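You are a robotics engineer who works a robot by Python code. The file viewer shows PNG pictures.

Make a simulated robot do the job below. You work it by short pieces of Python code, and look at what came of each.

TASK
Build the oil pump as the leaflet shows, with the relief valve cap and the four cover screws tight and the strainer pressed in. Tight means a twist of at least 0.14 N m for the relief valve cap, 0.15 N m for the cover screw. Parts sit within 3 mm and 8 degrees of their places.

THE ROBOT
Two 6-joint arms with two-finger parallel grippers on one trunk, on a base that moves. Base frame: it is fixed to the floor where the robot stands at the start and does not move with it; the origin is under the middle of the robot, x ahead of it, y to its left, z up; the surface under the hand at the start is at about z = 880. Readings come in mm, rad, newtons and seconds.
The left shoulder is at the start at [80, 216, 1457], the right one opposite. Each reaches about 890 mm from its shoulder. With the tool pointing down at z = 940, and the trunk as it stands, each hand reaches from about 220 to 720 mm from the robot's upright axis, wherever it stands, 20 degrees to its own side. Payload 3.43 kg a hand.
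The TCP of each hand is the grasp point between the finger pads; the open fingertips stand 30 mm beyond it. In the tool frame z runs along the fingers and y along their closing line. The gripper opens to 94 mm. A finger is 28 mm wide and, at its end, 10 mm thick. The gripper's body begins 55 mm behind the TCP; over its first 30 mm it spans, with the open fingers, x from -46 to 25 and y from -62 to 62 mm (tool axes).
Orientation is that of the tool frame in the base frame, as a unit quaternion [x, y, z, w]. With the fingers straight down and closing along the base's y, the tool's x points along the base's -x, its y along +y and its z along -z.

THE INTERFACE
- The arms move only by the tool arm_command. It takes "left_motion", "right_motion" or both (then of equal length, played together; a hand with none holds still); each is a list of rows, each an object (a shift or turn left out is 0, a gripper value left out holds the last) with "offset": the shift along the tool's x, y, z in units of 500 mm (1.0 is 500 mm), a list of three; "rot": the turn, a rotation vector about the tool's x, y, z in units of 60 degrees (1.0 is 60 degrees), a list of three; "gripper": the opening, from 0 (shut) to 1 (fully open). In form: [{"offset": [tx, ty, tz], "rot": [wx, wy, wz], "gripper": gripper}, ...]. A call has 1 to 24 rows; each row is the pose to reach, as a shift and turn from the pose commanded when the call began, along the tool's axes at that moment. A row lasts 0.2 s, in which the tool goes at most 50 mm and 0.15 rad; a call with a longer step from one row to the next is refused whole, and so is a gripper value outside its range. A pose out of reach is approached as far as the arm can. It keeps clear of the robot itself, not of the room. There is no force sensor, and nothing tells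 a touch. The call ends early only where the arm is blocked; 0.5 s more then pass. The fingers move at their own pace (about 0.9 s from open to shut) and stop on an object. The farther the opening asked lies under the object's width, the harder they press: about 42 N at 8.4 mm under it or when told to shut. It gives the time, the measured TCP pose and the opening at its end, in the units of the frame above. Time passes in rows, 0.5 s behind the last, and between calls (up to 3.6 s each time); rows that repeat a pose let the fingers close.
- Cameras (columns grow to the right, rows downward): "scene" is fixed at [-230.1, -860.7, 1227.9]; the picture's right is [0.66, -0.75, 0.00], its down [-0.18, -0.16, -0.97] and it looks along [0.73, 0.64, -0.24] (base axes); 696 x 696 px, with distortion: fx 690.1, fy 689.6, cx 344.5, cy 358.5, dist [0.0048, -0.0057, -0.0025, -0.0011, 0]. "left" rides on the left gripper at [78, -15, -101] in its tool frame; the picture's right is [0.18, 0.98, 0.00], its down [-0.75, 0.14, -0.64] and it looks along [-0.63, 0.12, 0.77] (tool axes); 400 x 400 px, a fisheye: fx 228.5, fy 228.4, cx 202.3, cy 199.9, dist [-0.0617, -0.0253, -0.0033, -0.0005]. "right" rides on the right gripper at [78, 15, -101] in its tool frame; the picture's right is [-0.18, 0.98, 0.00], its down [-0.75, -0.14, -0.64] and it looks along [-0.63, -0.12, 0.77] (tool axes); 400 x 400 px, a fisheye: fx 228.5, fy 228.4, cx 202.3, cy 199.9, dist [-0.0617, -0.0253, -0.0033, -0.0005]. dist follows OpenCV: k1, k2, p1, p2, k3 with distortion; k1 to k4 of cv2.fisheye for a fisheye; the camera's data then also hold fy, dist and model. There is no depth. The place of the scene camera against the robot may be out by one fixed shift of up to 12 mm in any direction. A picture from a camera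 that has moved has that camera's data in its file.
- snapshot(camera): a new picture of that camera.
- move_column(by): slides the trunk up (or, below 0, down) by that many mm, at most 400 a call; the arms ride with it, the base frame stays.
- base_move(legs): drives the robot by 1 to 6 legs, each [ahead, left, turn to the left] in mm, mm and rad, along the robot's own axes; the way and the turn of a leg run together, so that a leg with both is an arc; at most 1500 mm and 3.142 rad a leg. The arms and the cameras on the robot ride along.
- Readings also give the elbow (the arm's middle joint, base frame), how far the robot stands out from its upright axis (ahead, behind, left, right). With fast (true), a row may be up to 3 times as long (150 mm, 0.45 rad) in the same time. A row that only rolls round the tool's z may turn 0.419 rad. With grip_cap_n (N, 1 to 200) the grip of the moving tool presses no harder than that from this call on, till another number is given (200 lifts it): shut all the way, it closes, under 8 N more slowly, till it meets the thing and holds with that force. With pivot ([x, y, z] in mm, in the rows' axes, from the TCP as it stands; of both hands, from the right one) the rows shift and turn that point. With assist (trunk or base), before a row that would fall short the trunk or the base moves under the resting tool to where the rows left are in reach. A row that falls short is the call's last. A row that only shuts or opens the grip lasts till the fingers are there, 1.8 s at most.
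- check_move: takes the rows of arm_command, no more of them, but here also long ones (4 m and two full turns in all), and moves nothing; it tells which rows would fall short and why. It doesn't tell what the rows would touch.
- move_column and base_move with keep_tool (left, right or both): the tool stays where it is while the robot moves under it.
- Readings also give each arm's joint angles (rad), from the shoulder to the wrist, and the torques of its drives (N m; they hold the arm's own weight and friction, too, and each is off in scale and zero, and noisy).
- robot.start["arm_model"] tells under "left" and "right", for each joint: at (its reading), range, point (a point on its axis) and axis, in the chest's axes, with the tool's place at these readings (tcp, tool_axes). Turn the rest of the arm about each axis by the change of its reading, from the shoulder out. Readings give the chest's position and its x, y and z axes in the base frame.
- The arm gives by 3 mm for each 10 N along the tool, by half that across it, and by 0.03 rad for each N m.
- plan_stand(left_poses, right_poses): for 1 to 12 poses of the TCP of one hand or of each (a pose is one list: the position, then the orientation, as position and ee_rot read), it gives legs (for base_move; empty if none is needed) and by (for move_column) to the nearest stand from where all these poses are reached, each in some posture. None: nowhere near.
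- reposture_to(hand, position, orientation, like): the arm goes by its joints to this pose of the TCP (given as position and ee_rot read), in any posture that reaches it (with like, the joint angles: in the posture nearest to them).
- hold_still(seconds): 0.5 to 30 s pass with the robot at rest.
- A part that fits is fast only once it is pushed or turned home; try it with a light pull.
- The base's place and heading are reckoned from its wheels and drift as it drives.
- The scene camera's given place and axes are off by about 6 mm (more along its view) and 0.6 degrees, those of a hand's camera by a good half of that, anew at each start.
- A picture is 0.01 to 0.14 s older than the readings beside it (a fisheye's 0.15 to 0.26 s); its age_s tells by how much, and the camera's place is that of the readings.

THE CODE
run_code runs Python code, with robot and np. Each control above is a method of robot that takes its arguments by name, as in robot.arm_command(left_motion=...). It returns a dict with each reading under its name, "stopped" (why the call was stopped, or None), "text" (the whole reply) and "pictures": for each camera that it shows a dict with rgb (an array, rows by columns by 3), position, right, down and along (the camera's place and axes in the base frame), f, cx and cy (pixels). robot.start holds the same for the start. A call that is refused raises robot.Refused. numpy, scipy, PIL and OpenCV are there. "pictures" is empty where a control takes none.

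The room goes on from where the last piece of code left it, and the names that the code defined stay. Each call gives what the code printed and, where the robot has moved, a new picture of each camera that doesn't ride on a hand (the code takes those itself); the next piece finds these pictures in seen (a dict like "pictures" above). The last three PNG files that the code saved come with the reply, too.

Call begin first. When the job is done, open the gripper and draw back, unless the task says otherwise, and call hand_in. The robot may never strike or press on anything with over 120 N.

Request:
begin()

```text
The code runs in /workdir/runs/start0.
time_s: 0.0
left_position: [529.7, 39.8, 1000.1]
left_ee_rot: [0.0, 1.0, 0.0, 0.0]
left_width: 94.0
left_joint angles: [-0.374, 0.387, 0.0, 1.52, 0.0, -1.908, 0.372]
left_joint torques: [0.29, 16.61, 0.6, 5.25, -0.29, -0.06, -0.08]
left_elbow: [243.0, 151.5, 1134.2]
right_position: [395.7, -432.3, 998.2]
right_ee_rot: [0.0, 1.0, -0.001, 0.003]
right_width: 94.0
right_joint angles: [0.602, 0.115, 0.0, 1.901, 0.0, -2.011, -0.6]
right_joint torques: [0.52, 10.78, -0.96, 6.67, -0.01, 0.02, -0.07]
right_elbow: [143.2, -258.7, 1100.4]
trunk travel left (down, up): [-788.0, 52.0]
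robot x, y, heading: [-2.0, 0.3, 0.001]
stands out: [580.0, 332.0, 306.0, 494.0]
chest position: [-0.2, 0.5, 1456.5]
chest axes: [[1.0, 0.0, -0.0002], [0.0, 1.0, 0.0001], [0.0002, -0.0001, 1.0]]
at 0 s; pictures: scene
```

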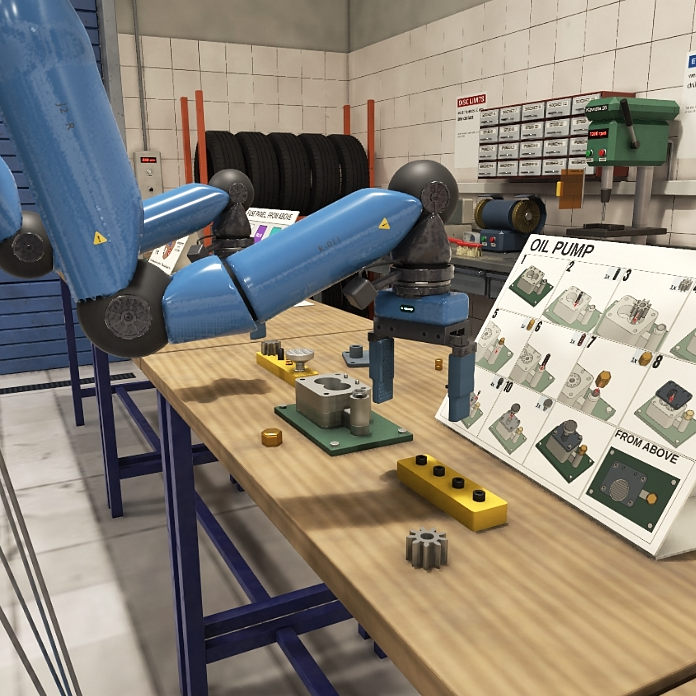

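```python
import numpy as np, cv2, json
from PIL import Image
print(robot.start.keys())
print(json.dumps(robot.start['arm_model'],default=str))
for c in ['scene','left','right']:
    r=robot.snapshot(camera=c)
    p=r['pictures'][c]
    print({k:v for k,v in p.items() if k!='rgb'})
    im=Image.fromarray(p['rgb'])
    if c=='scene':
        im.crop((420,220,696,570)).resize((1104,1400),Image.LANCZOS).save('scene.png')
    else: im.resize((1000,1000),Image.LANCZOS).save(c+'.png')
print(r.keys()); print(r['text'])
```

```text
dict_keys(['stopped', 'text', 'time_s', 'left_position', 'left_ee_rot', 'left_width', 'left_joint angles', 'left_joint torques', 'left_elbow', 'right_position', 'right_ee_rot', 'right_width', 'right_joint angles', 'right_joint torques', 'right_elbow', 'trunk travel left (down, up)', 'robot x, y, heading', 'stands out', 'chest position', 'chest axes', 'pictures', 'arm_model'])
{"left": {"at": [-0.37263, 0.38781, 0.0, 1.51931, 0.0, -1.90712, 0.37263], "range": [[-1.8675, 1.8675], [-1.15192, 2.16421], [0.0, 0.0], [0.03491, 2.56563], [-2.86234, 2.86234], [-2.00713, 2.00713], [-3.00197, 3.00197]], "point": [[79.7, 215.8, 102.1], [79.7, 215.7, 0.2], [118.0, 200.8, -100.4], [239.3, 153.3, -321.3], [340.0, 114.0, -322.7], [529.9, 39.8, -251.3], [529.9, 39.8, -321.3]], "axis": [[-0.0002, 0.0001, 1.0], [-0.3641, -0.9314, 0.0], [0.0, 0.0, 0.0], [-0.3641, -0.9314, 0.0], [-0.8791, 0.3437, -0.3303], [-0.3641, -0.9314, 0.0], [-0.0002, 0.0, 1.0]], "slides": [false, false, false, false, false, false, false], "tcp": [529.9, 39.8, -456.3], "tool_axes": [[-1.0, 0.0, -0.0002], [0.0, 1.0, 0.0], [0.0002, 0.0, -1.0]]}, "right": {"at": [0.60161, 0.11449, 0.0, 1.90084, 0.0007, -2.00992, -0.59952], "range": [[-1.8675, 1.8675], [-1.15192, 2.16421], [0.0, 0.0], [0.03491, 2.56563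], [-2.86234, 2.86234], [-2.00713, 2.00713], [-3.00197, 3.00197]], "point": [[79.7, -215.5, 102.1], [79.7, -215.5, 0.2], [90.0, -222.6, -107.8], [144.2, -259.8, -355.6], [233.0, -320.7, -345.3], [393.7, -431.1, -252.4], [394.0, -431.2, -322.4]], "axis": [[0.0002, -0.0001, -1.0], [-0.566, -0.8244, -0.0001], [0.0, 0.0, 0.0], [-0.566, -0.8244, -0.0001], [0.7442, -0.511, 0.4302], [-0.5658, -0.8246, -0.0007], [0.005, -0.0026, -1.0]], "slides": [false, false, false, false, false, false, false], "tcp": [394.7, -431.6, -457.4], "tool_axes": [[-1.0, 0.0018, -0.005], [0.0018, 1.0, -0.0026], [0.005, -0.0026, -1.0]]}}
{'position': array([-230.1, -860.7, 1227.9]), 'right': array([ 0.6624, -0.7492,  0.    ]), 'down': array([-0.1832, -0.1619, -0.9697]), 'along': array([ 0.7264,  0.6423, -0.2445]), 'f': 690.1, 'cx': 344.5, 'cy': 358.5, 'fy': 689.6, 'dist': array([ 0.0048, -0.0057, -0.0025, -0.0011,  0.    ]), 'model': 'radial', 'age_s': 0.128}
{'position': array([ 453.7,   25.2, 1100.1]), 'right': array([-1.837e-01,  9.830e-01,  4.000e-04]), 'down': array([0.7538, 0.1406, 0.6419]), 'along': array([ 0.6309,  0.1182, -0.7668]), 'f': 228.5, 'cx': 202.3, 'cy': 199.9, 'fy': 228.4, 'dist': array([-0.0617, -0.0253, -0.0033, -0.0005]), 'model': 'fisheye', 'age_s': 0.245}
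{'position': array([ 318. , -418.8, 1098.9]), 'right': array([ 0.1864,  0.9825, -0.0016]), 'down': array([ 0.7503, -0.1413,  0.6458]), 'along': array([ 0.6343, -0.1216, -0.7635]), 'f': 228.5, 'cx': 202.3, 'cy': 199.9, 'fy': 228.4, 'dist': array([-0.0617, -0.0253, -0.0033, -0.0005]), 'model': 'fisheye', 'age_s': 0.227}
dict_keys(['stopped', 'text', 'taken', 'pictures'])
taken
at 0 s; pictures: scene.png, left.png, right.png
```

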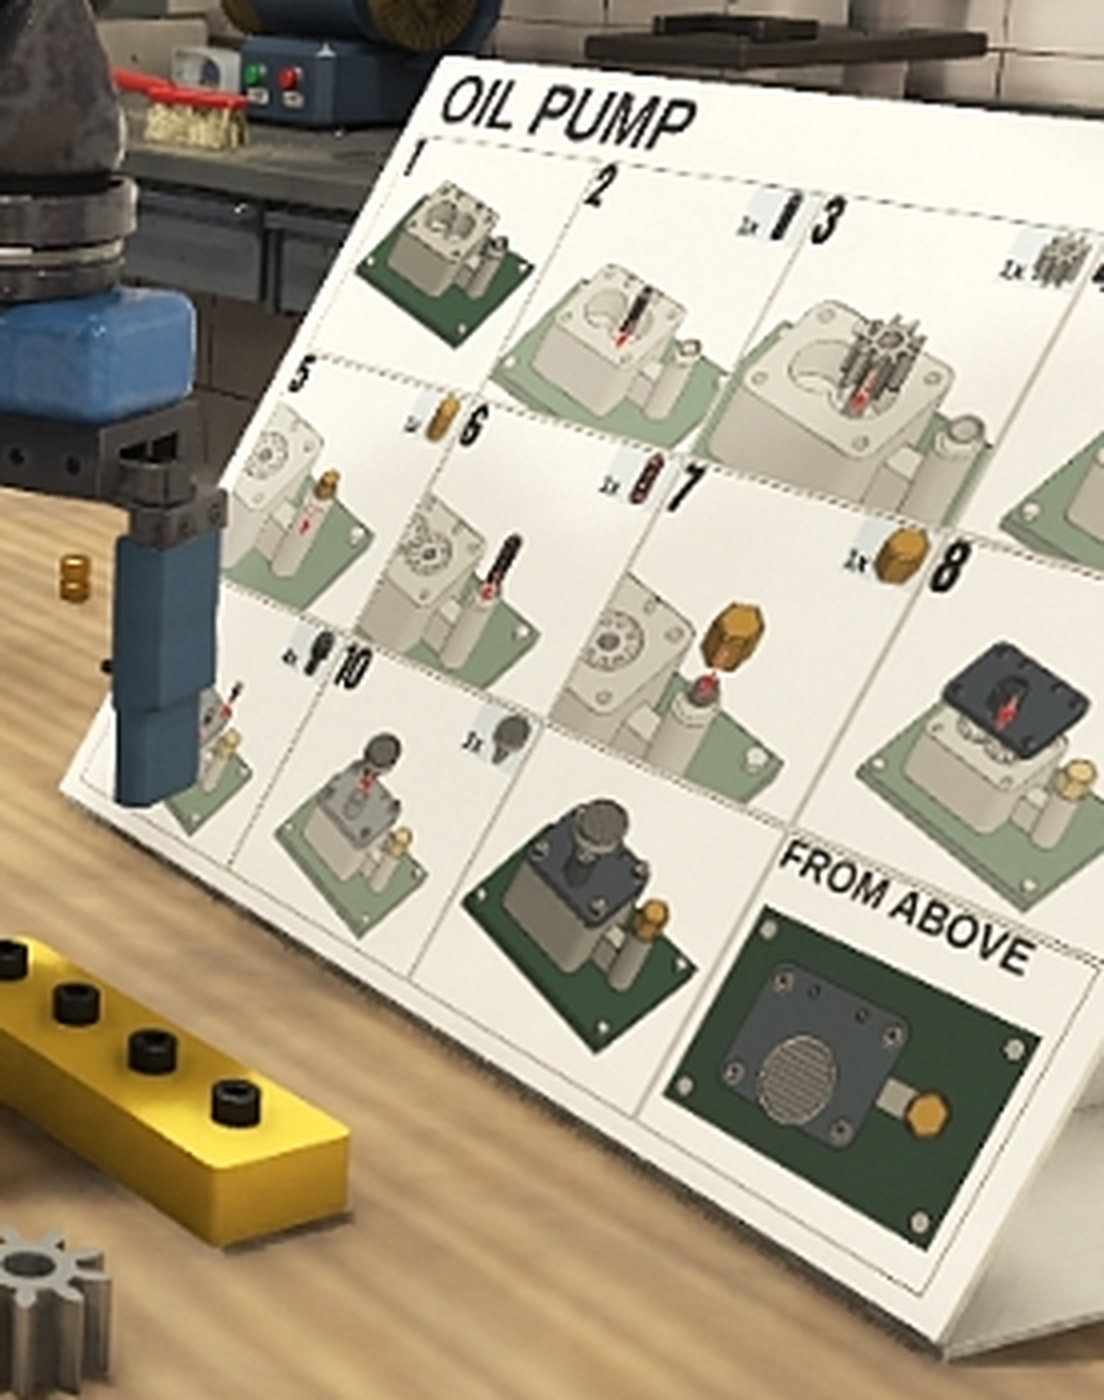

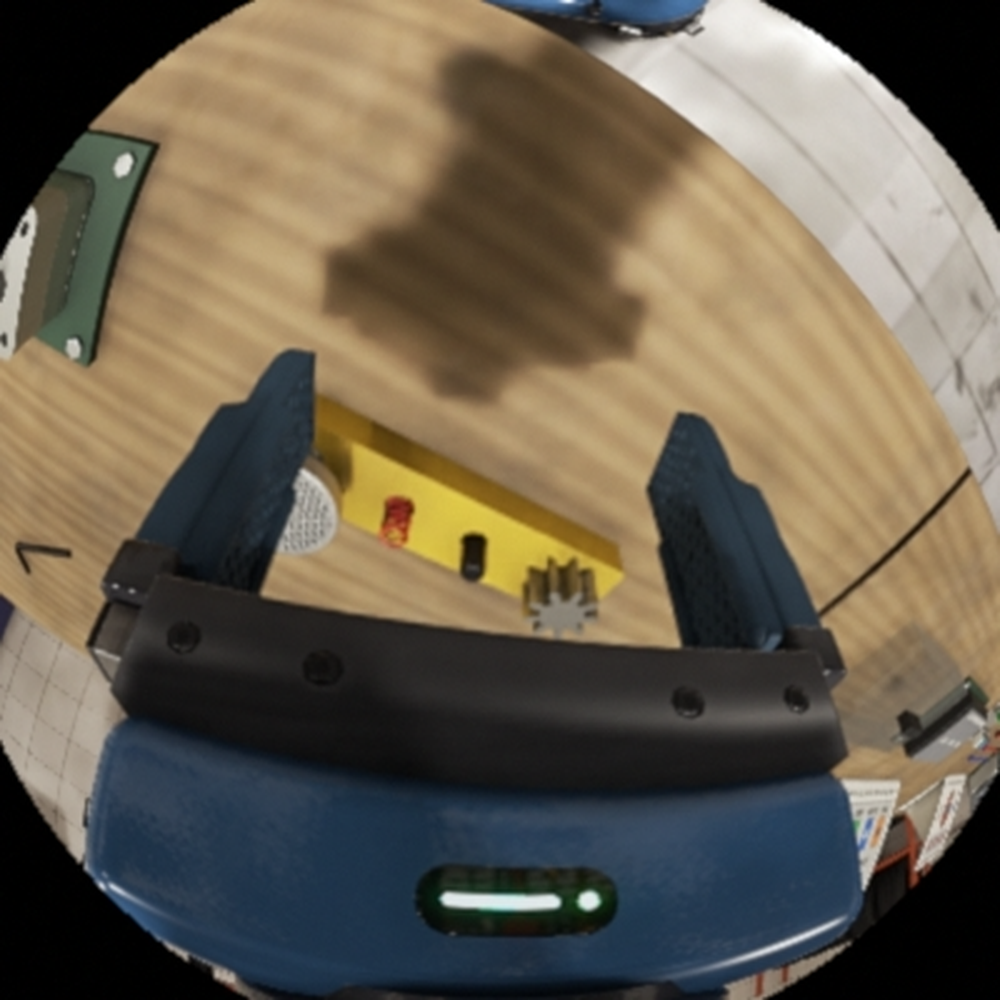

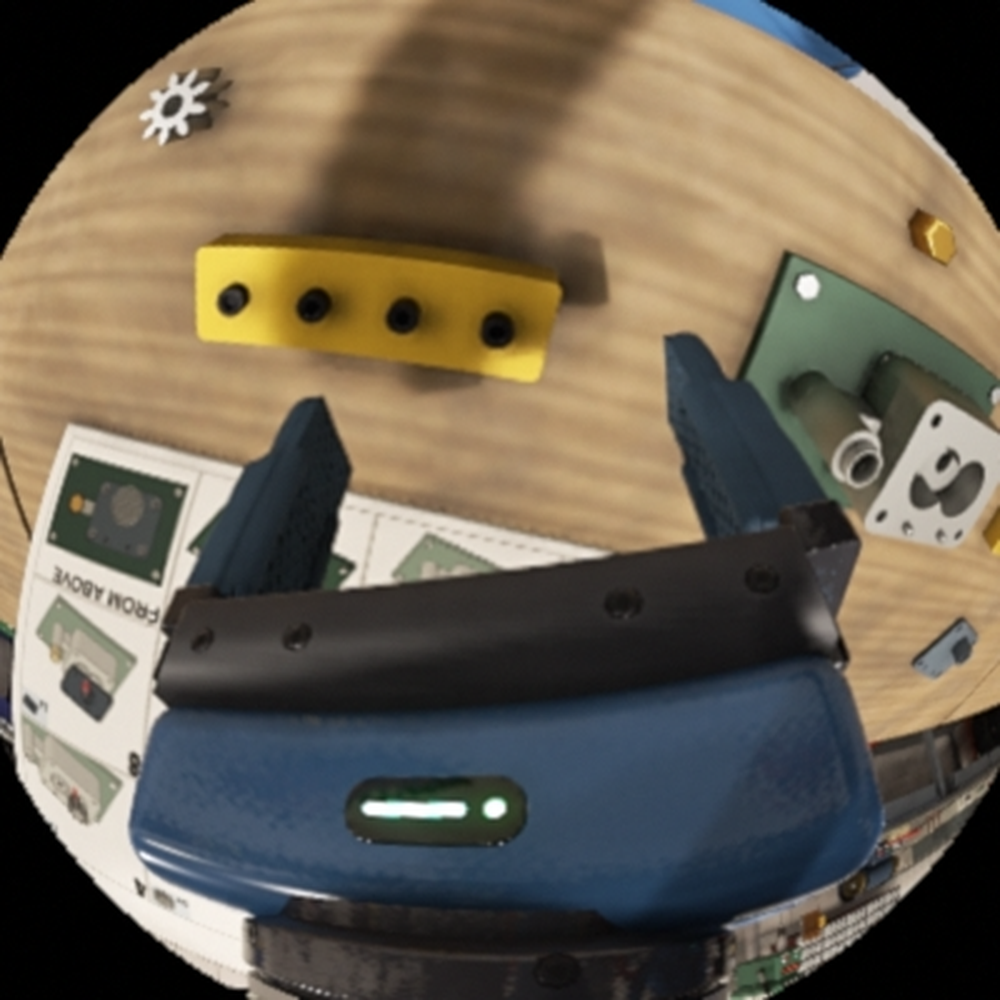

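```python
from scipy.spatial.transform import Rotation as Rot
import pickle
np.set_printoptions(precision=2,suppress=True,linewidth=160)
def camR(p):
    M=np.array([p['right'],p['down'],p['along']],float)
    U,S,Vt=np.linalg.svd(M); return U@Vt
def proj(p,P):
    P=np.asarray(P,float); q=(P-np.asarray(p['position']))@camR(p).T
    x,y,z=q[...,0],q[...,1],q[...,2]; d=p['dist']
    if p['model']=='fisheye':
        r=np.hypot(x,y)+1e-12; th=np.arctan2(r,z)
        t=th*(1+d[0]*th**2+d[1]*th**4+d[2]*th**6+d[3]*th**8)
        t=np.where(th>1.3,10,t)
        return np.stack([p['f']*t*x/r+p['cx'],p['fy']*t*y/r+p['cy']],-1)
    z=np.where(z>1,z,1e-3)
    a=x/z;b=y/z;r2=a*a+b*b;k=1+d[0]*r2+d[1]*r2**2+d[4]*r2**3
    return np.stack([p['f']*(a*k+2*d[2]*a*b+d[3]*(r2+2*a*a))+p['cx'],p['fy']*(b*k+d[2]*(r2+2*b*b)+2*d[3]*a*b)+p['cy']],-1)
def ray(p,uv):
    u,v=uv; d=p['dist']
    if p['model']=='fisheye':
        a=(u-p['cx'])/p['f'];b=(v-p['cy'])/p['fy'];t=np.hypot(a,b)+1e-12;th=t
        for i in range(30):
            f=th*(1+d[0]*th**2+d[1]*th**4+d[2]*th**6+d[3]*th**8)-t
            th-=f/(1+3*d[0]*th**2+5*d[1]*th**4+7*d[2]*th**6+9*d[3]*th**8)
        q=np.array([np.sin(th)*a/t,np.sin(th)*b/t,np.cos(th)])
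    else:
        K=np.array([[p['f'],0,p['cx']],[0,p['fy'],p['cy']],[0,0,1]])
        a,b=cv2.undistortPoints(np.array([[[u,v]]],float),K,np.array(d))[0,0]
        q=np.array([a,b,1]);q/=np.linalg.norm(q)
    return camR(p).T@q
def onz(p,uv,z):
    r=ray(p,uv);o=np.asarray(p['position'],float);return o+r*(z-o[2])/r[2]
def tri(obs):
    A=np.zeros((3,3));b=np.zeros(3)
    for p,uv in obs:
        r=ray(p,uv);M=np.eye(3)-np.outer(r,r);A+=M;b+=M@np.asarray(p['position'])
    X=np.linalg.solve(A,b)
    return X,[np.round(proj(p,X)-np.array(uv),1) for p,uv in obs]
def ortho(p,cx,cy,z,half,n=800,grid=10,gain=1.0,gamma=1.0):
    # top view: up=+x, left=+y
    s=2*half/n
    c=(np.arange(n)-(n-1)/2)*s
    X=cx-c[:,None]+0*c[None,:];Y=cy-c[None,:]+0*c[:,None]
    uv=proj(p,np.stack([X,Y,np.full_like(X,z)],-1)).astype(np.float32)
    im=cv2.remap(p['rgb'],uv[...,0],uv[...,1],cv2.INTER_CUBIC)
    if gain!=1 or gamma!=1: im=np.clip(255*(im/255.)**gamma*gain,0,255).astype(np.uint8)
    im=np.ascontiguousarray(im)
    if grid:
        for x in np.arange(np.ceil((cx-half)/grid)*grid,cx+half,grid):
            r=int(round((cx-x)/s+(n-1)/2)); cv2.line(im,(0,r),(10,r),(0,255,255),1); cv2.putText(im,'%g'%x,(12,r+4),0,0.4,(0,255,255),1)
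            for y in np.arange(np.ceil((cy-half)/grid)*grid,cy+half,grid):
                k=int(round((cy-y)/s+(n-1)/2)); cv2.circle(im,(k,r),1,(0,255,255),-1)
        for y in np.arange(np.ceil((cy-half)/grid)*grid,cy+half,grid):
            k=int(round((cy-y)/s+(n-1)/2)); cv2.line(im,(k,0),(k,10),(0,255,255),1); cv2.putText(im,'%g'%y,(k-14,22),0,0.4,(0,255,255),1)
    return im
def save(im,name): Image.fromarray(im).save(name)
def crop(p,u0,v0,u1,v1,k=6,gamma=1.0,tick=10):
    im=p['rgb'][v0:v1,u0:u1]
    im=cv2.resize(im,None,fx=k,fy=k,interpolation=cv2.INTER_CUBIC)
    if gamma!=1: im=(255*(im/255.)**gamma).astype(np.uint8)
    if tick:
        for u in range((u0+tick-1)//tick*tick,u1,tick):
            x=int((u-u0+.5)*k);cv2.line(im,(x,0),(x,8),(0,255,255),1);cv2.putText(im,str(u),(x-12,20),0,0.4,(0,255,255),1)
        for v in range((v0+tick-1)//tick*tick,v1,tick):
            y=int((v-v0+.5)*k);cv2.line(im,(0,y),(8,y),(0,255,255),1);cv2.putText(im,str(v),(10,y+4),0,0.4,(0,255,255),1)
    return im
def snap(c): return robot.snapshot(camera=c)['pictures'][c]
S0=snap('scene');L0=snap('left');R0=snap('right')
save(crop(S0,230,300,540,590,4,tick=20),'a.png')
save(ortho(R0,450,-350,880,350,1000,50),'b.png')
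save(ortho(L0,560,-50,880,350,1000,50),'c.png')
```

```text
at 0 s; pictures: a.png, b.png, c.png
```

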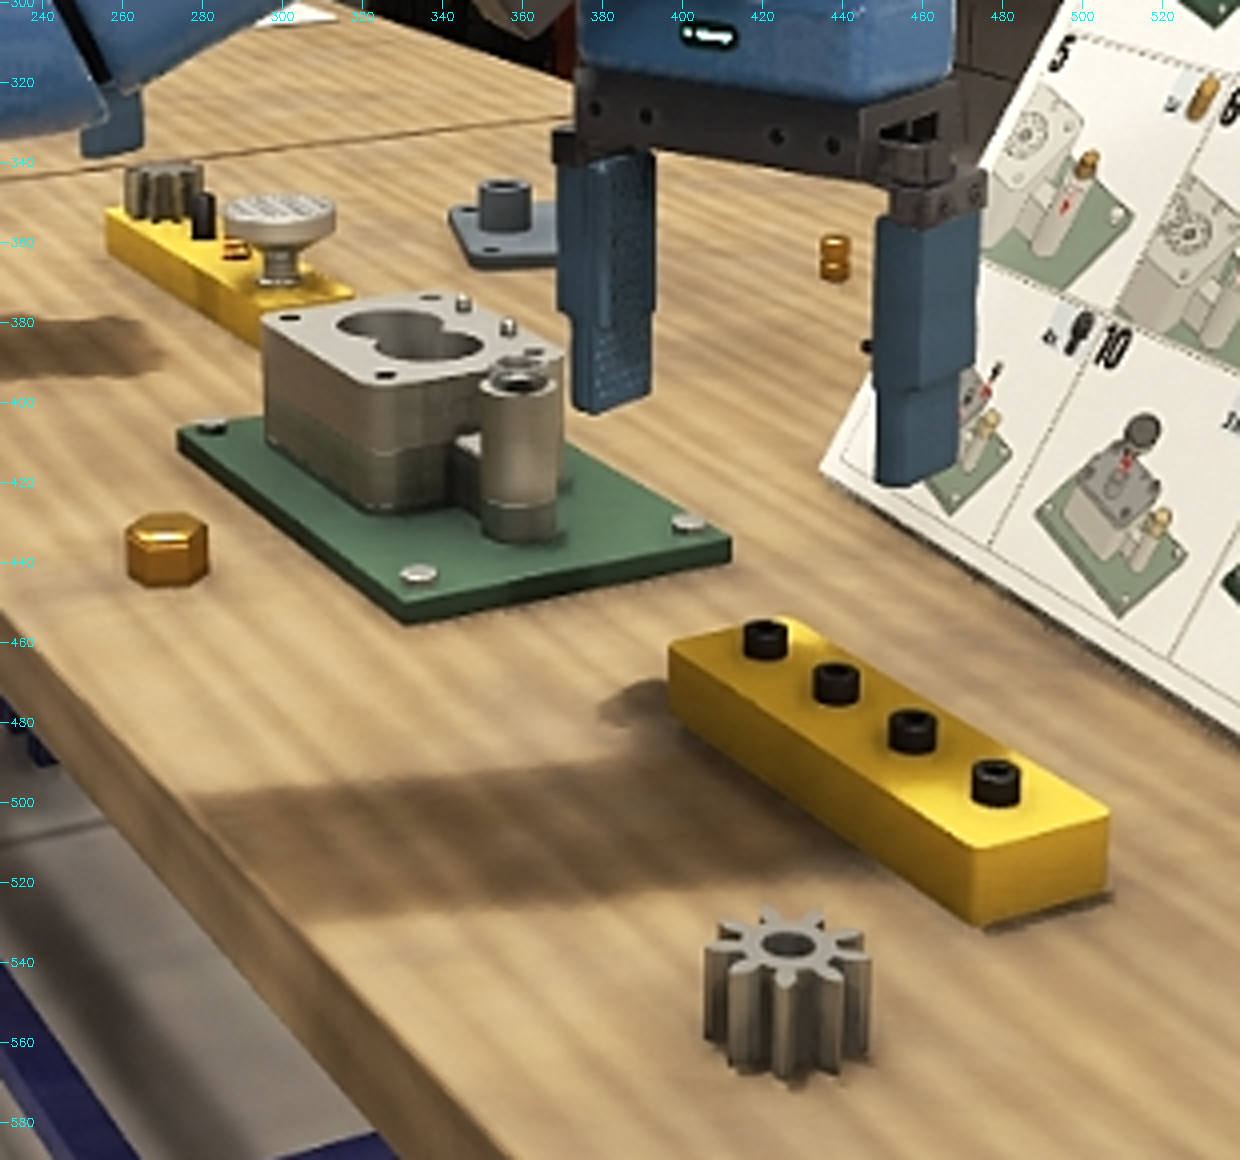

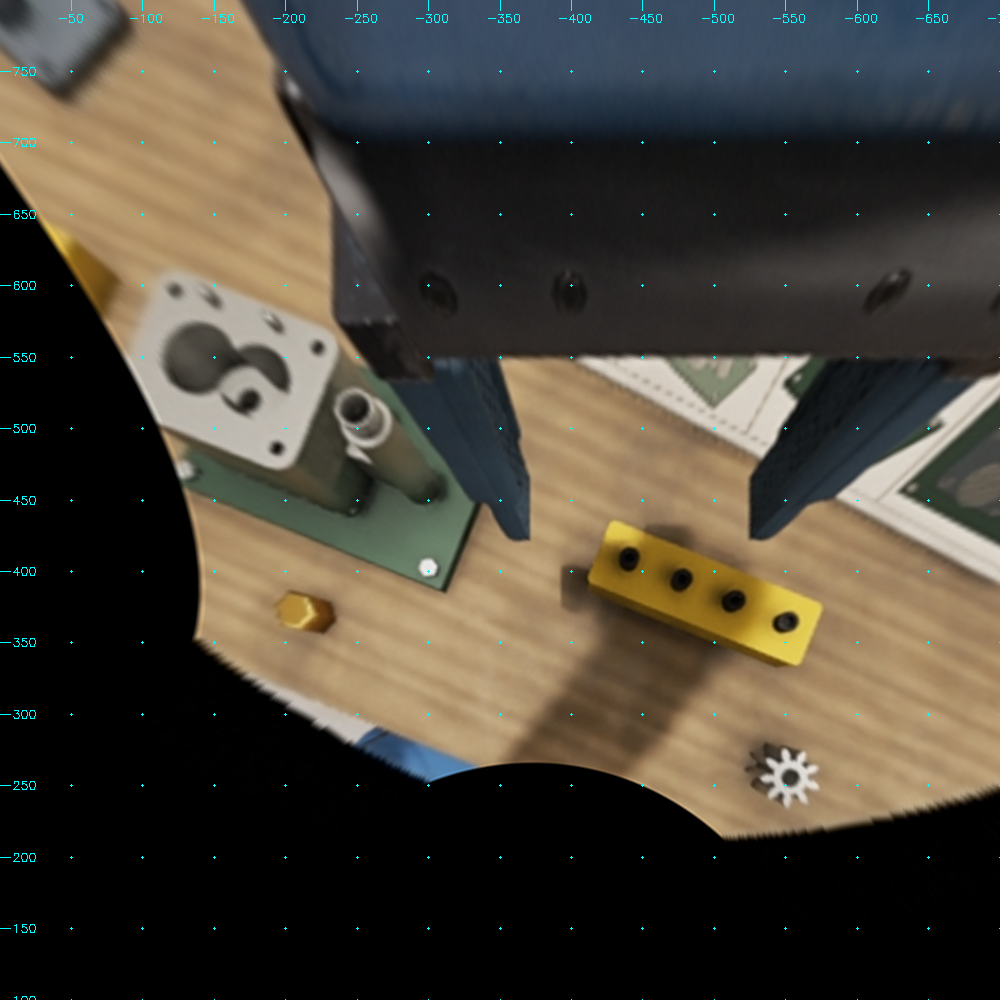

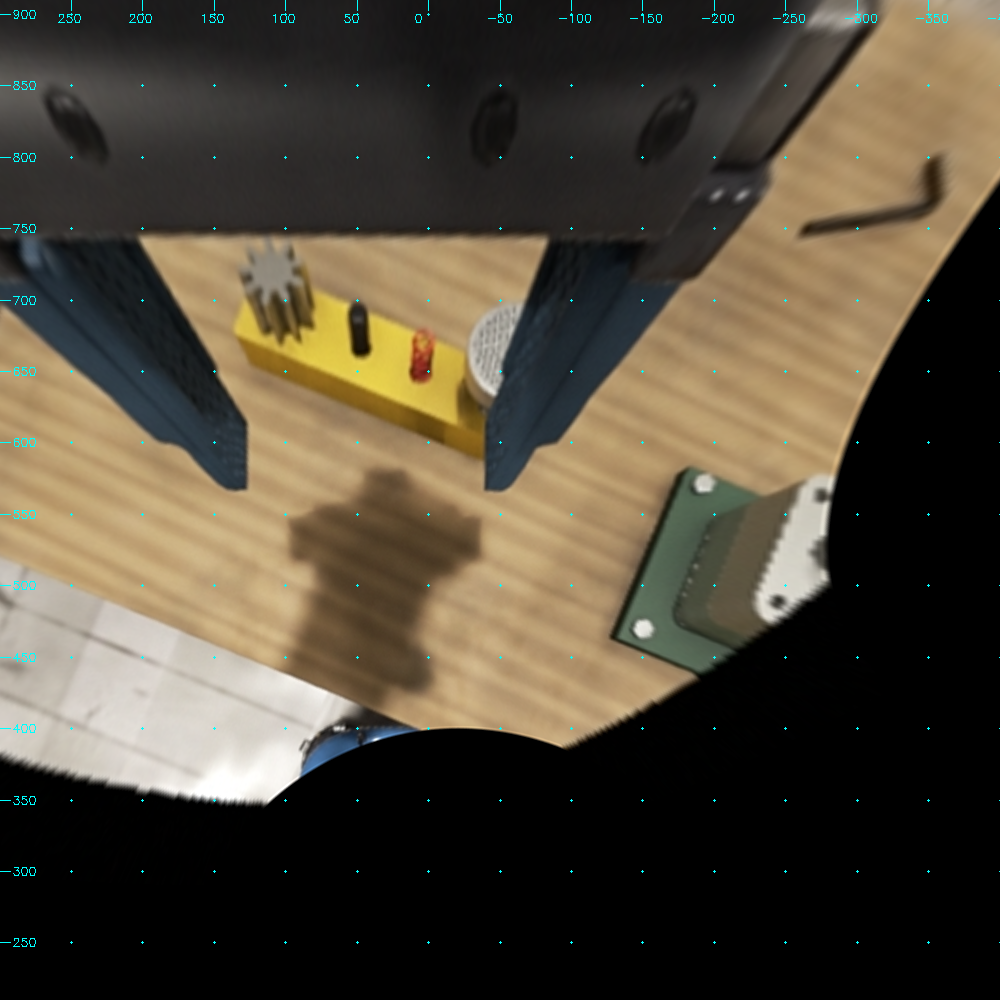

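```python
for n,uv in dict(leafBL=(435,416),leafBR=(656,559),plunger=(438,369),cap=(271,443),gear=(426,563),plateFR=(331,455),plateBR=(412,439),plateFL=(274,412),cover=(348,366)).items():
    print(n,onz(S0,uv,880))
A=onz(S0,(435,416),880);B=onz(S0,(656,559),880)
e=(B-A)/np.linalg.norm(B-A);print(e,np.linalg.norm(B-A),np.degrees(np.arctan2(e[1],e[0])))
r=ray(S0,(530.5,233.5));o=S0['position'];t=((A-o)@e)/(r@e);TL=o+r*t;print(TL,TL-A,np.linalg.norm(TL-A))
def planeview(p,O,ex,ey,w,h,k=3):
    u=np.arange(int(w*k))/k;v=np.arange(int(h*k))/k
    P=O+u[None,:,None]*ex+v[:,None,None]*ey
    uv=proj(p,P).astype(np.float32)
    return cv2.remap(p['rgb'],uv[...,0],uv[...,1],cv2.INTER_CUBIC)
leaf=dict(O=TL,ex=e,ey=(A-TL)/np.linalg.norm(TL-A),w=np.linalg.norm(B-A),h=np.linalg.norm(TL-A))
save(planeview(S0,**leaf,k=4),'a.png')
print(help(robot.arm_command))
```

```text
leafBL [ 623.01 -293.66  880.  ]
leafBR [ 411.28 -691.82  880.  ]
plunger [ 861.21 -138.53  880.  ]
cap [ 376.3  -188.42  880.  ]
gear [ 260.   -530.55  880.  ]
plateFR [ 399.11 -280.48  880.  ]
plateBR [ 518.42 -325.93  880.  ]
plateFL [471.16 -92.3  880.  ]
cover [762.69   7.88 880.  ]
[-0.47 -0.88  0.  ] 450.95100735025676 -118.00331822652376
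[ 758.44 -365.68 1155.06] [135.43 -72.02 275.06] 314.9341336128989
Help on function call in module __main__:

call(**given)

None
at 0 s; pictures: a.png
```

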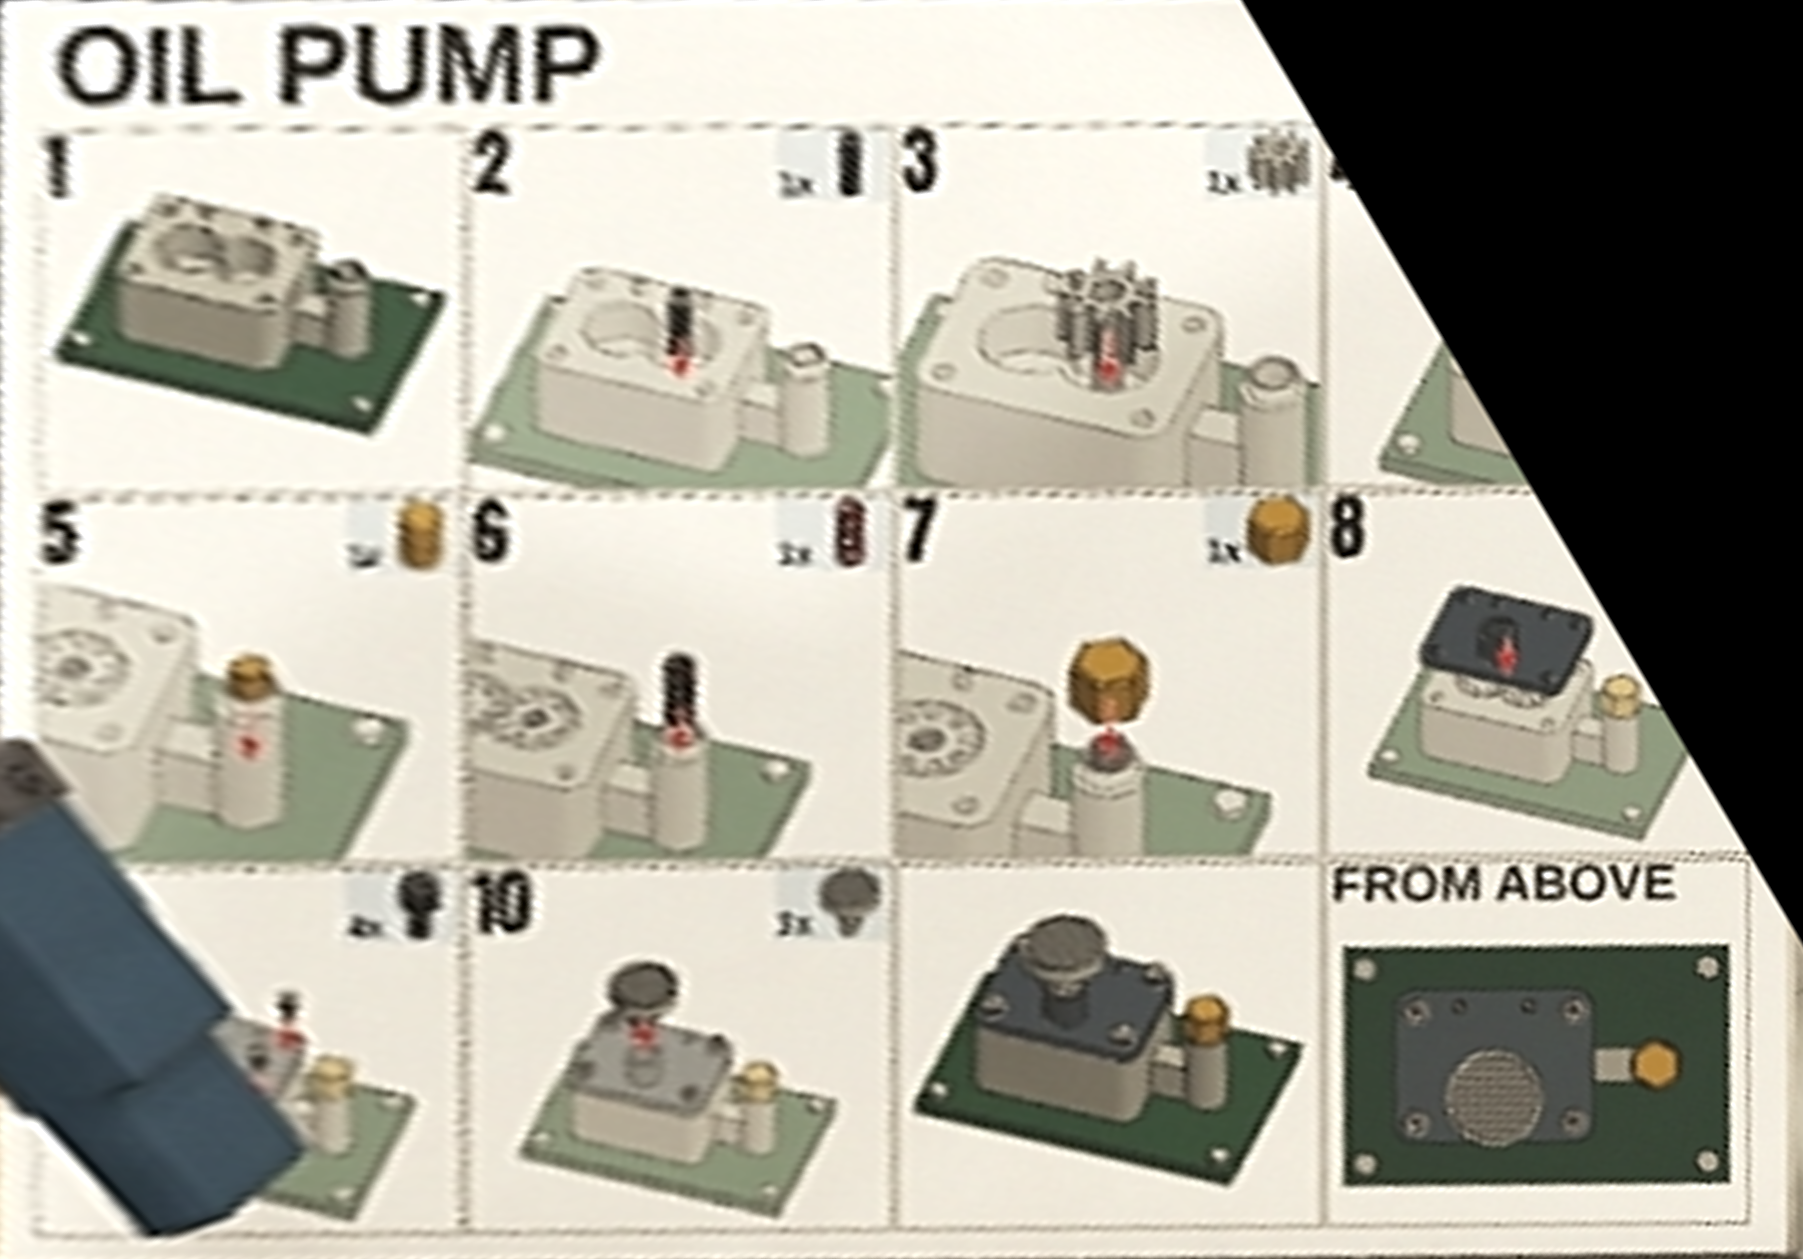

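```python
def Rdown(yaw=0,pitch=0,roll=0):
    # yaw about base z (deg); pitch>0 tips the fingers forward (toward heading)
    return Rot.from_euler('z',yaw,degrees=True)*Rot.from_euler('y',-pitch,degrees=True)*Rot.from_euler('x',roll,degrees=True)*Rot.from_quat([0,1,0,0])
ST=dict(robot.start)
cmd={h:[np.array(ST[h+'_position'],float),Rot.from_quat(ST[h+'_ee_rot'])] for h in ['left','right']}
LOG=[]
def meas(h,r=None):
    r=r or ST
    return np.array(r[h+'_position'],float),Rot.from_quat(r[h+'_ee_rot'])
def upd(r):
    for k,v in r.items():
        if k!='pictures': ST[k]=v
    return r
def ypr(R):
    a=(R*Rot.from_quat([0,1,0,0]).inv()).as_euler('ZYX',degrees=True);return np.array([a[0],-a[1],a[2]])
def report(h):
    p,R=meas(h);dp=p-cmd[h][0];dr=np.degrees((R*cmd[h][1].inv()).as_rotvec())
    print(f"{h} t={ST['time_s']} p={p} ypr={ypr(R)} err={dp} rerr={dr} w={ST[h+'_width']} q={np.array(ST[h+'_joint angles'])}", ('STOP '+str(ST['stopped'])) if ST['stopped'] else '')
def mkrows(h,poses,grips=None):
    p0,R0=cmd[h];rows=[]
    for i,(p,R) in enumerate(poses):
        row={'offset':(R0.inv().apply(np.array(p)-p0)/500).tolist(),'rot':((R0.inv()*R).as_rotvec()/(np.pi/3)).tolist()}
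        if grips is not None and grips[i] is not None: row['gripper']=float(np.clip(grips[i]/94,0,1))
        rows.append(row)
    return rows
def play(h,poses,grips=None,quiet=False,**kw):
    r=robot.arm_command(**{h+'_motion':mkrows(h,poses,grips)},**kw);upd(r)
    cmd[h]=[np.array(poses[-1][0],float),poses[-1][1]]
    LOG.append((h,cmd[h][0].copy(),cmd[h][1].as_quat(),{k:v for k,v in r.items() if k!='pictures'}))
    if r['stopped']:
        print('STOPPED:',r['stopped']);print(r['text'])
    if not quiet: report(h)
    return r
def interp(p0,R0,p1,R1,step=30,astep=0.12,n=None):
    rv=(R0.inv()*R1).as_rotvec()
    n=n or int(max(1,np.ceil(np.linalg.norm(p1-p0)/step),np.ceil(np.linalg.norm(rv)/astep)))
    return [(p0+(p1-p0)*i/n,R0*Rot.from_rotvec(rv*i/n)) for i in range(1,n+1)]
class Halt(Exception): pass
def go(h,p=None,R=None,d=None,grip=None,step=30,astep=0.12,hold=1,quiet=False,**kw):
    p0,R0=cmd[h]
    p=p0.copy() if p is None else np.array(p,float)
    if d is not None: p=p+np.array(d,float)
    R=R0 if R is None else R
    poses=interp(p0,R0,p,R,step,astep)+[(p,R)]*hold
    while poses:
        ch=poses[:20] if len(poses)>24 else poses
        poses=poses[len(ch):]
        r=play(h,ch,[grip]*len(ch),quiet=quiet or bool(poses),**kw)
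        if r['stopped']:
            cmd[h]=list(meas(h)); raise Halt(r['stopped'])
    return r
def check(h,p,R):
    r=robot.check_move(**{h+'_motion':mkrows(h,[(np.array(p,float),R)])});return r['text']
AM=robot.start['arm_model']
def fk(h,q,all=False):
    m=AM[h];T=np.eye(4);pts=[]
    for i in range(7):
        if i==2: continue
        a=np.array(m['axis'][i],float);a/=np.linalg.norm(a);pt=np.array(m['point'][i],float)
        pts.append((T[:3,:3]@pt+T[:3,3],T[:3,:3]@a))
        Ri=Rot.from_rotvec(a*(q[i]-m['at'][i])).as_matrix();Ti=np.eye(4);Ti[:3,:3]=Ri;Ti[:3,3]=pt-Ri@pt;T=T@Ti
    C=np.array(ST['chest axes']).T;c=np.array(ST['chest position'])
    p=C@(T[:3,:3]@np.array(m['tcp'])+T[:3,3])+c;R=Rot.from_matrix(C@T[:3,:3]@np.array(m['tool_axes']).T)
    if all: return p,R,[(C@a+c,C@b) for a,b in pts]
    return p,R
from scipy.optimize import least_squares
def ik(h,p,R,q0=None):
    q0=np.array(ST[h+'_joint angles'] if q0 is None else q0,float);idx=[0,1,3,4,5,6]
    def f(x):
        q=q0.copy();q[idx]=x;pp,RR=fk(h,q);return np.r_[pp-p,200*(RR*R.inv()).as_rotvec()]
    s=least_squares(f,q0[idx]);q=q0.copy();q[idx]=s.x
    rg=np.array(AM[h]['range']);mar=np.minimum(q-rg[:,0],rg[:,1]-q)[idx]
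    return q,np.linalg.norm(s.fun),mar.min()
r=robot.move_column(by=30);upd(r);print(r['text'])
```

```text
time_s: 1.1
left_position: [529.9, 39.4, 1028.7]
left_ee_rot: [0.0, 1.0, 0.0, 0.0]
left_width: 94.0
left_joint angles: [-0.374, 0.387, 0.0, 1.52, 0.0, -1.908, 0.374]
left_joint torques: [0.02, 17.45, -0.05, 5.06, -0.29, -0.22, -0.1]
left_elbow: [237.6, 153.9, 1163.9]
right_position: [396.1, -431.6, 1028.0]
right_ee_rot: [0.0, 1.0, -0.001, 0.002]
right_width: 94.0
right_joint angles: [0.6, 0.113, 0.0, 1.901, 0.0, -2.009, -0.599]
right_joint torques: [0.29, 11.26, -0.75, 7.03, -0.04, -0.06, -0.06]
right_elbow: [142.4, -259.1, 1130.4]
trunk travel left (down, up): [-818.0, 22.0]
robot x, y, heading: [-2.0, 0.3, 0.001]
stands out: [580.0, 332.0, 306.0, 494.0]
chest position: [1.8, 0.3, 1485.1]
chest axes: [[1.0, 0.0, -0.0005], [0.0, 1.0, 0.0001], [0.0005, -0.0001, 1.0]]
at 1 s; pictures: scene
```

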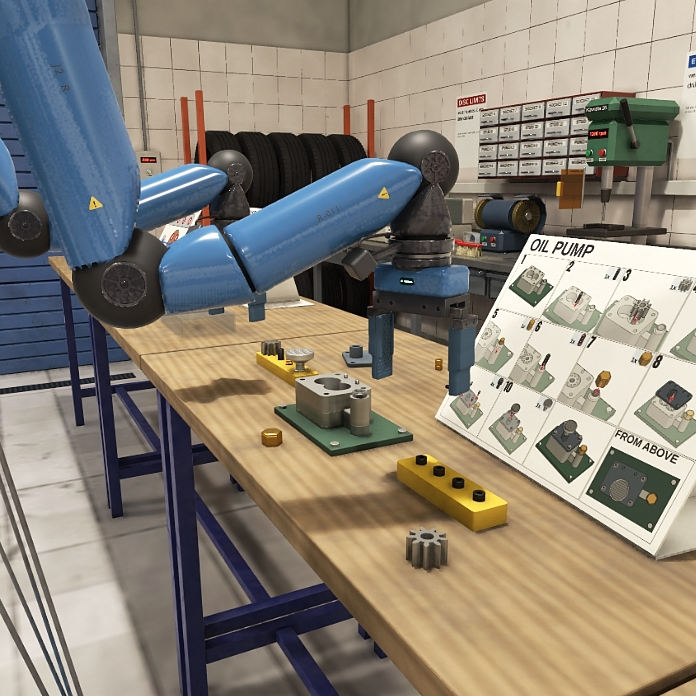

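```python
for h in cmd: cmd[h][0]=cmd[h][0]+np.array([0,0,30.])
nrm=np.cross(leaf['ey'],leaf['ex']);print(nrm)
if nrm[0]>0:nrm=-nrm
CAMP={'right':np.array([78,15,-101.]),'left':np.array([78,-15,-101.])}
def leafpose(u,v,dist,pitch):
    R=Rdown(-28,pitch);c=leaf['O']+u*leaf['ex']+v*leaf['ey']+dist*nrm
    return c-R.apply(CAMP['right']),R
for u,v in [(330,110),(330,220),(110,220),(110,110)]:
    p,R=leafpose(u,v,210,55);print(p,ik('right',p,R),(p+R.apply([0,0,30])-leaf['O'])@nrm, check('right',p,R))
```

```text
[-0.77  0.41  0.49]
[ 499.77 -618.87 1167.23] (array([ 0.88,  0.28,  0.  ,  1.86,  0.34, -1.23, -0.35]), np.float64(4.448475420659931e-13), np.float64(0.7065915703020074)) 71.72745317884885 every row is in reach
[ 452.47 -593.71 1071.16] (array([ 0.93,  0.06,  0.  ,  1.82,  0.43, -1.02, -0.5 ]), np.float64(3.50132976937612e-13), np.float64(0.7440627490641314)) 71.72745317884889 every row is in reach
[ 555.76 -399.47 1071.16] (array([ 0.31, -0.02,  0.  ,  1.92, -0.18, -0.95,  0.21]), np.float64(2.790727272466212e-13), np.float64(0.6492837620197414)) 71.72745317884889 every row is in reach
[ 603.06 -424.62 1167.23] (array([ 0.34,  0.21,  0.  ,  1.95, -0.13, -1.21,  0.14]), np.float64(2.786998146014331e-13), np.float64(0.6114753070117187)) 71.72745317884876 every row is in reach
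at 1 s; pictures: scene
```

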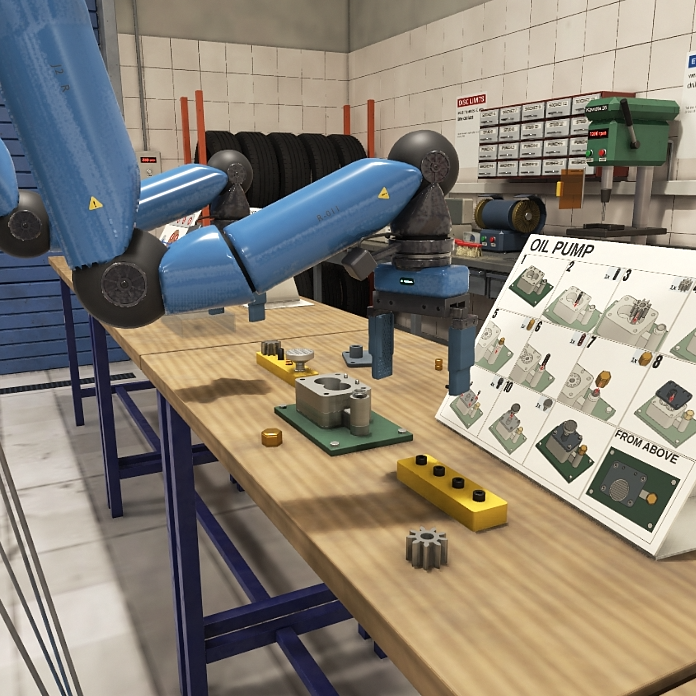

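```python
go('right',[450,-470,1080],Rdown(-28,55))
p,R=leafpose(350,120,215,55)
go('right',p,R)
LF1=snap('right')
print({k:v for k,v in LF1.items() if k!='rgb'})
print(meas('right')[1].inv().apply(LF1['position']-meas('right')[0]), cmd['right'][1].inv().apply(LF1['position']-cmd['right'][0]))
save(planeview(LF1,**leaf,k=3.5),'a.png')
save(cv2.resize(LF1['rgb'],None,fx=2.5,fy=2.5,interpolation=cv2.INTER_CUBIC),'b.png')
```

```text
right t=3.3 p=[ 449.2 -470.1 1080.9] ypr=[-28.47  54.89   0.58] err=[-0.8 -0.1  0.9] rerr=[ 0.34 -0.06  0.01] w=94.0 q=[ 0.67 -0.18  0.    2.11  0.18 -0.98 -0.2 ] 
right t=5.3 p=[ 482.8 -631.7 1160.1] ypr=[-28.3   54.91   0.49] err=[ 0.58  0.49 -0.83] rerr=[ 0.29 -0.05  0.11] w=94.0 q=[ 0.93  0.27  0.    1.85  0.38 -1.23 -0.39] 
{'position': array([ 376. , -560.2, 1154.9]), 'right': array([0.56, 0.82, 0.15]), 'down': array([-0.15, -0.08,  0.99]), 'along': array([ 0.82, -0.57,  0.07]), 'f': 228.5, 'cx': 202.3, 'cy': 199.9, 'fy': 228.4, 'dist': array([-0.06, -0.03, -0.  , -0.  ]), 'model': 'fisheye', 'age_s': 0.228}
[  77.8    13.2  -101.58] [  78.12   13.69 -101.05]
at 5 s; pictures: scene, a.png, b.png
```

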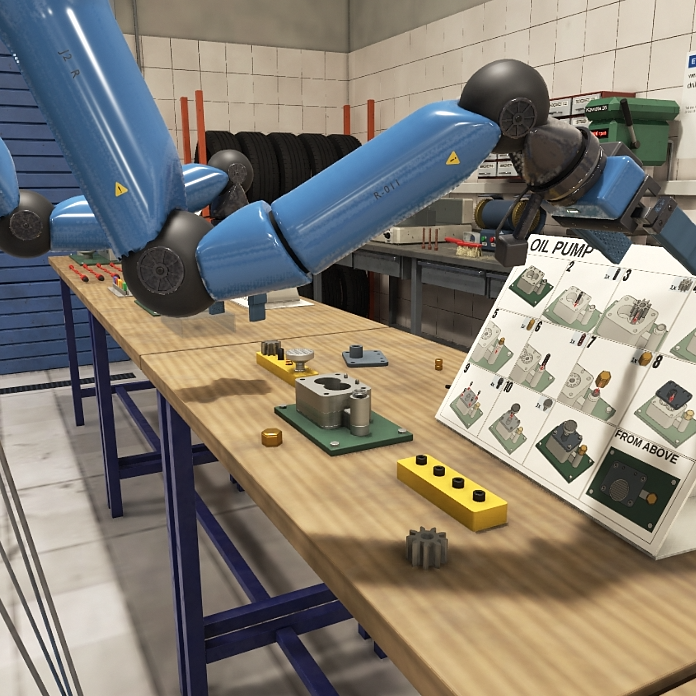

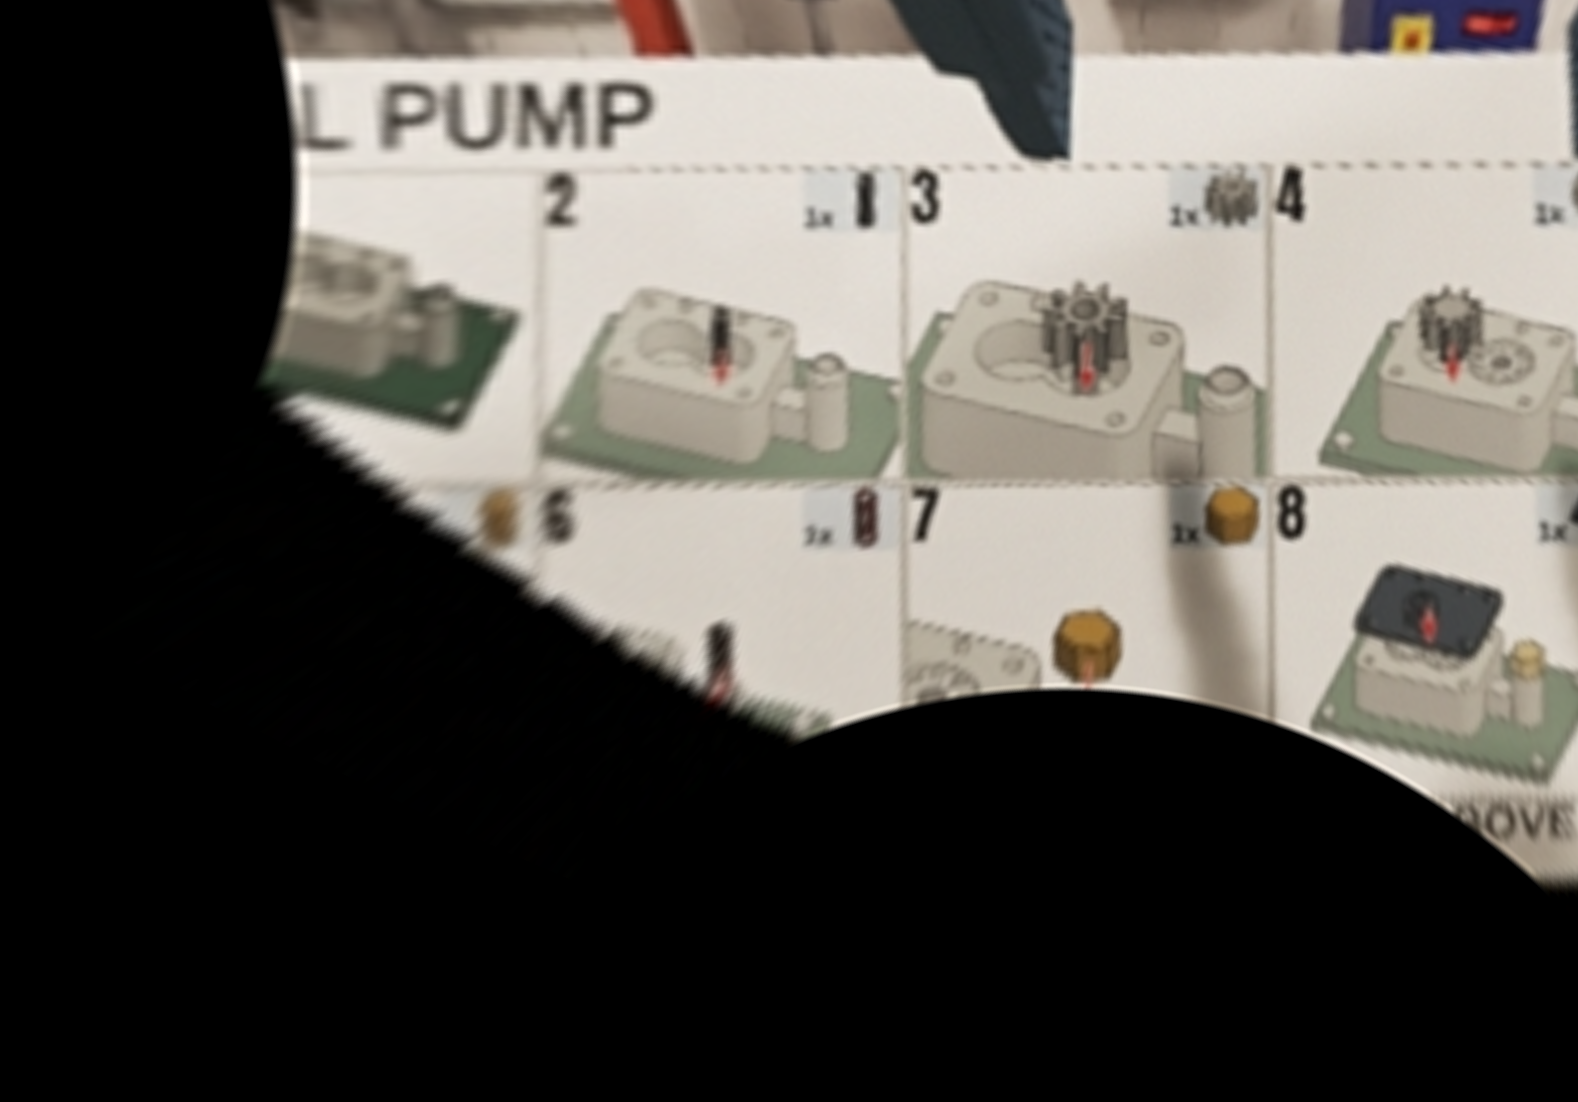

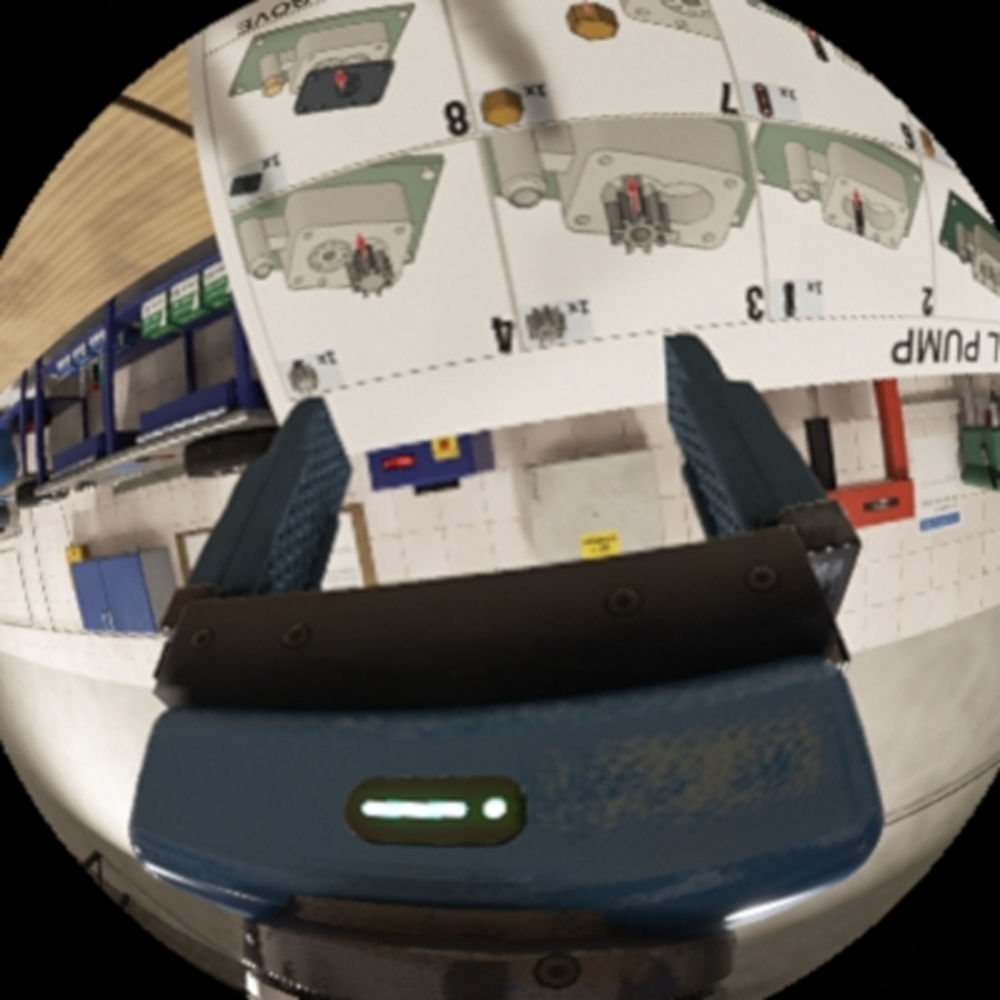

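```python
p,R=leafpose(340,255,195,50);print(p)
go('right',p,R)
LF2=snap('right')
p,R=leafpose(130,255,195,50);print(p)
go('right',p,R)
LF3=snap('right')
def lview(P,u0,v0,w,h,k=6): return planeview(P,leaf['O']+u0*leaf['ex']+v0*leaf['ey'],leaf['ex'],leaf['ey'],w,h,k)
save(lview(LF2,230,120,250,210),'a.png');save(lview(LF3,20,120,250,210),'b.png')
```

```text
[ 444.32 -600.7  1022.15]
right t=7.5 p=[ 443.5 -601.7 1023.5] ypr=[-27.55  50.18  -0.4 ] err=[-0.82 -1.    1.35] rerr=[-0.31 -0.04  0.15] w=94.0 q=[ 0.95  0.08  0.    1.69  0.42 -0.99 -0.55] 
[ 542.92 -415.29 1022.15]
right t=9.4 p=[ 542.9 -415.6 1023.2] ypr=[-27.71  50.17  -0.33] err=[-0.02 -0.31  1.05] rerr=[-0.26 -0.05  0.05] w=94.0 q=[ 0.37 -0.02  0.    1.81 -0.12 -0.92  0.14]
at 9 s; pictures: scene, a.png, b.png
```

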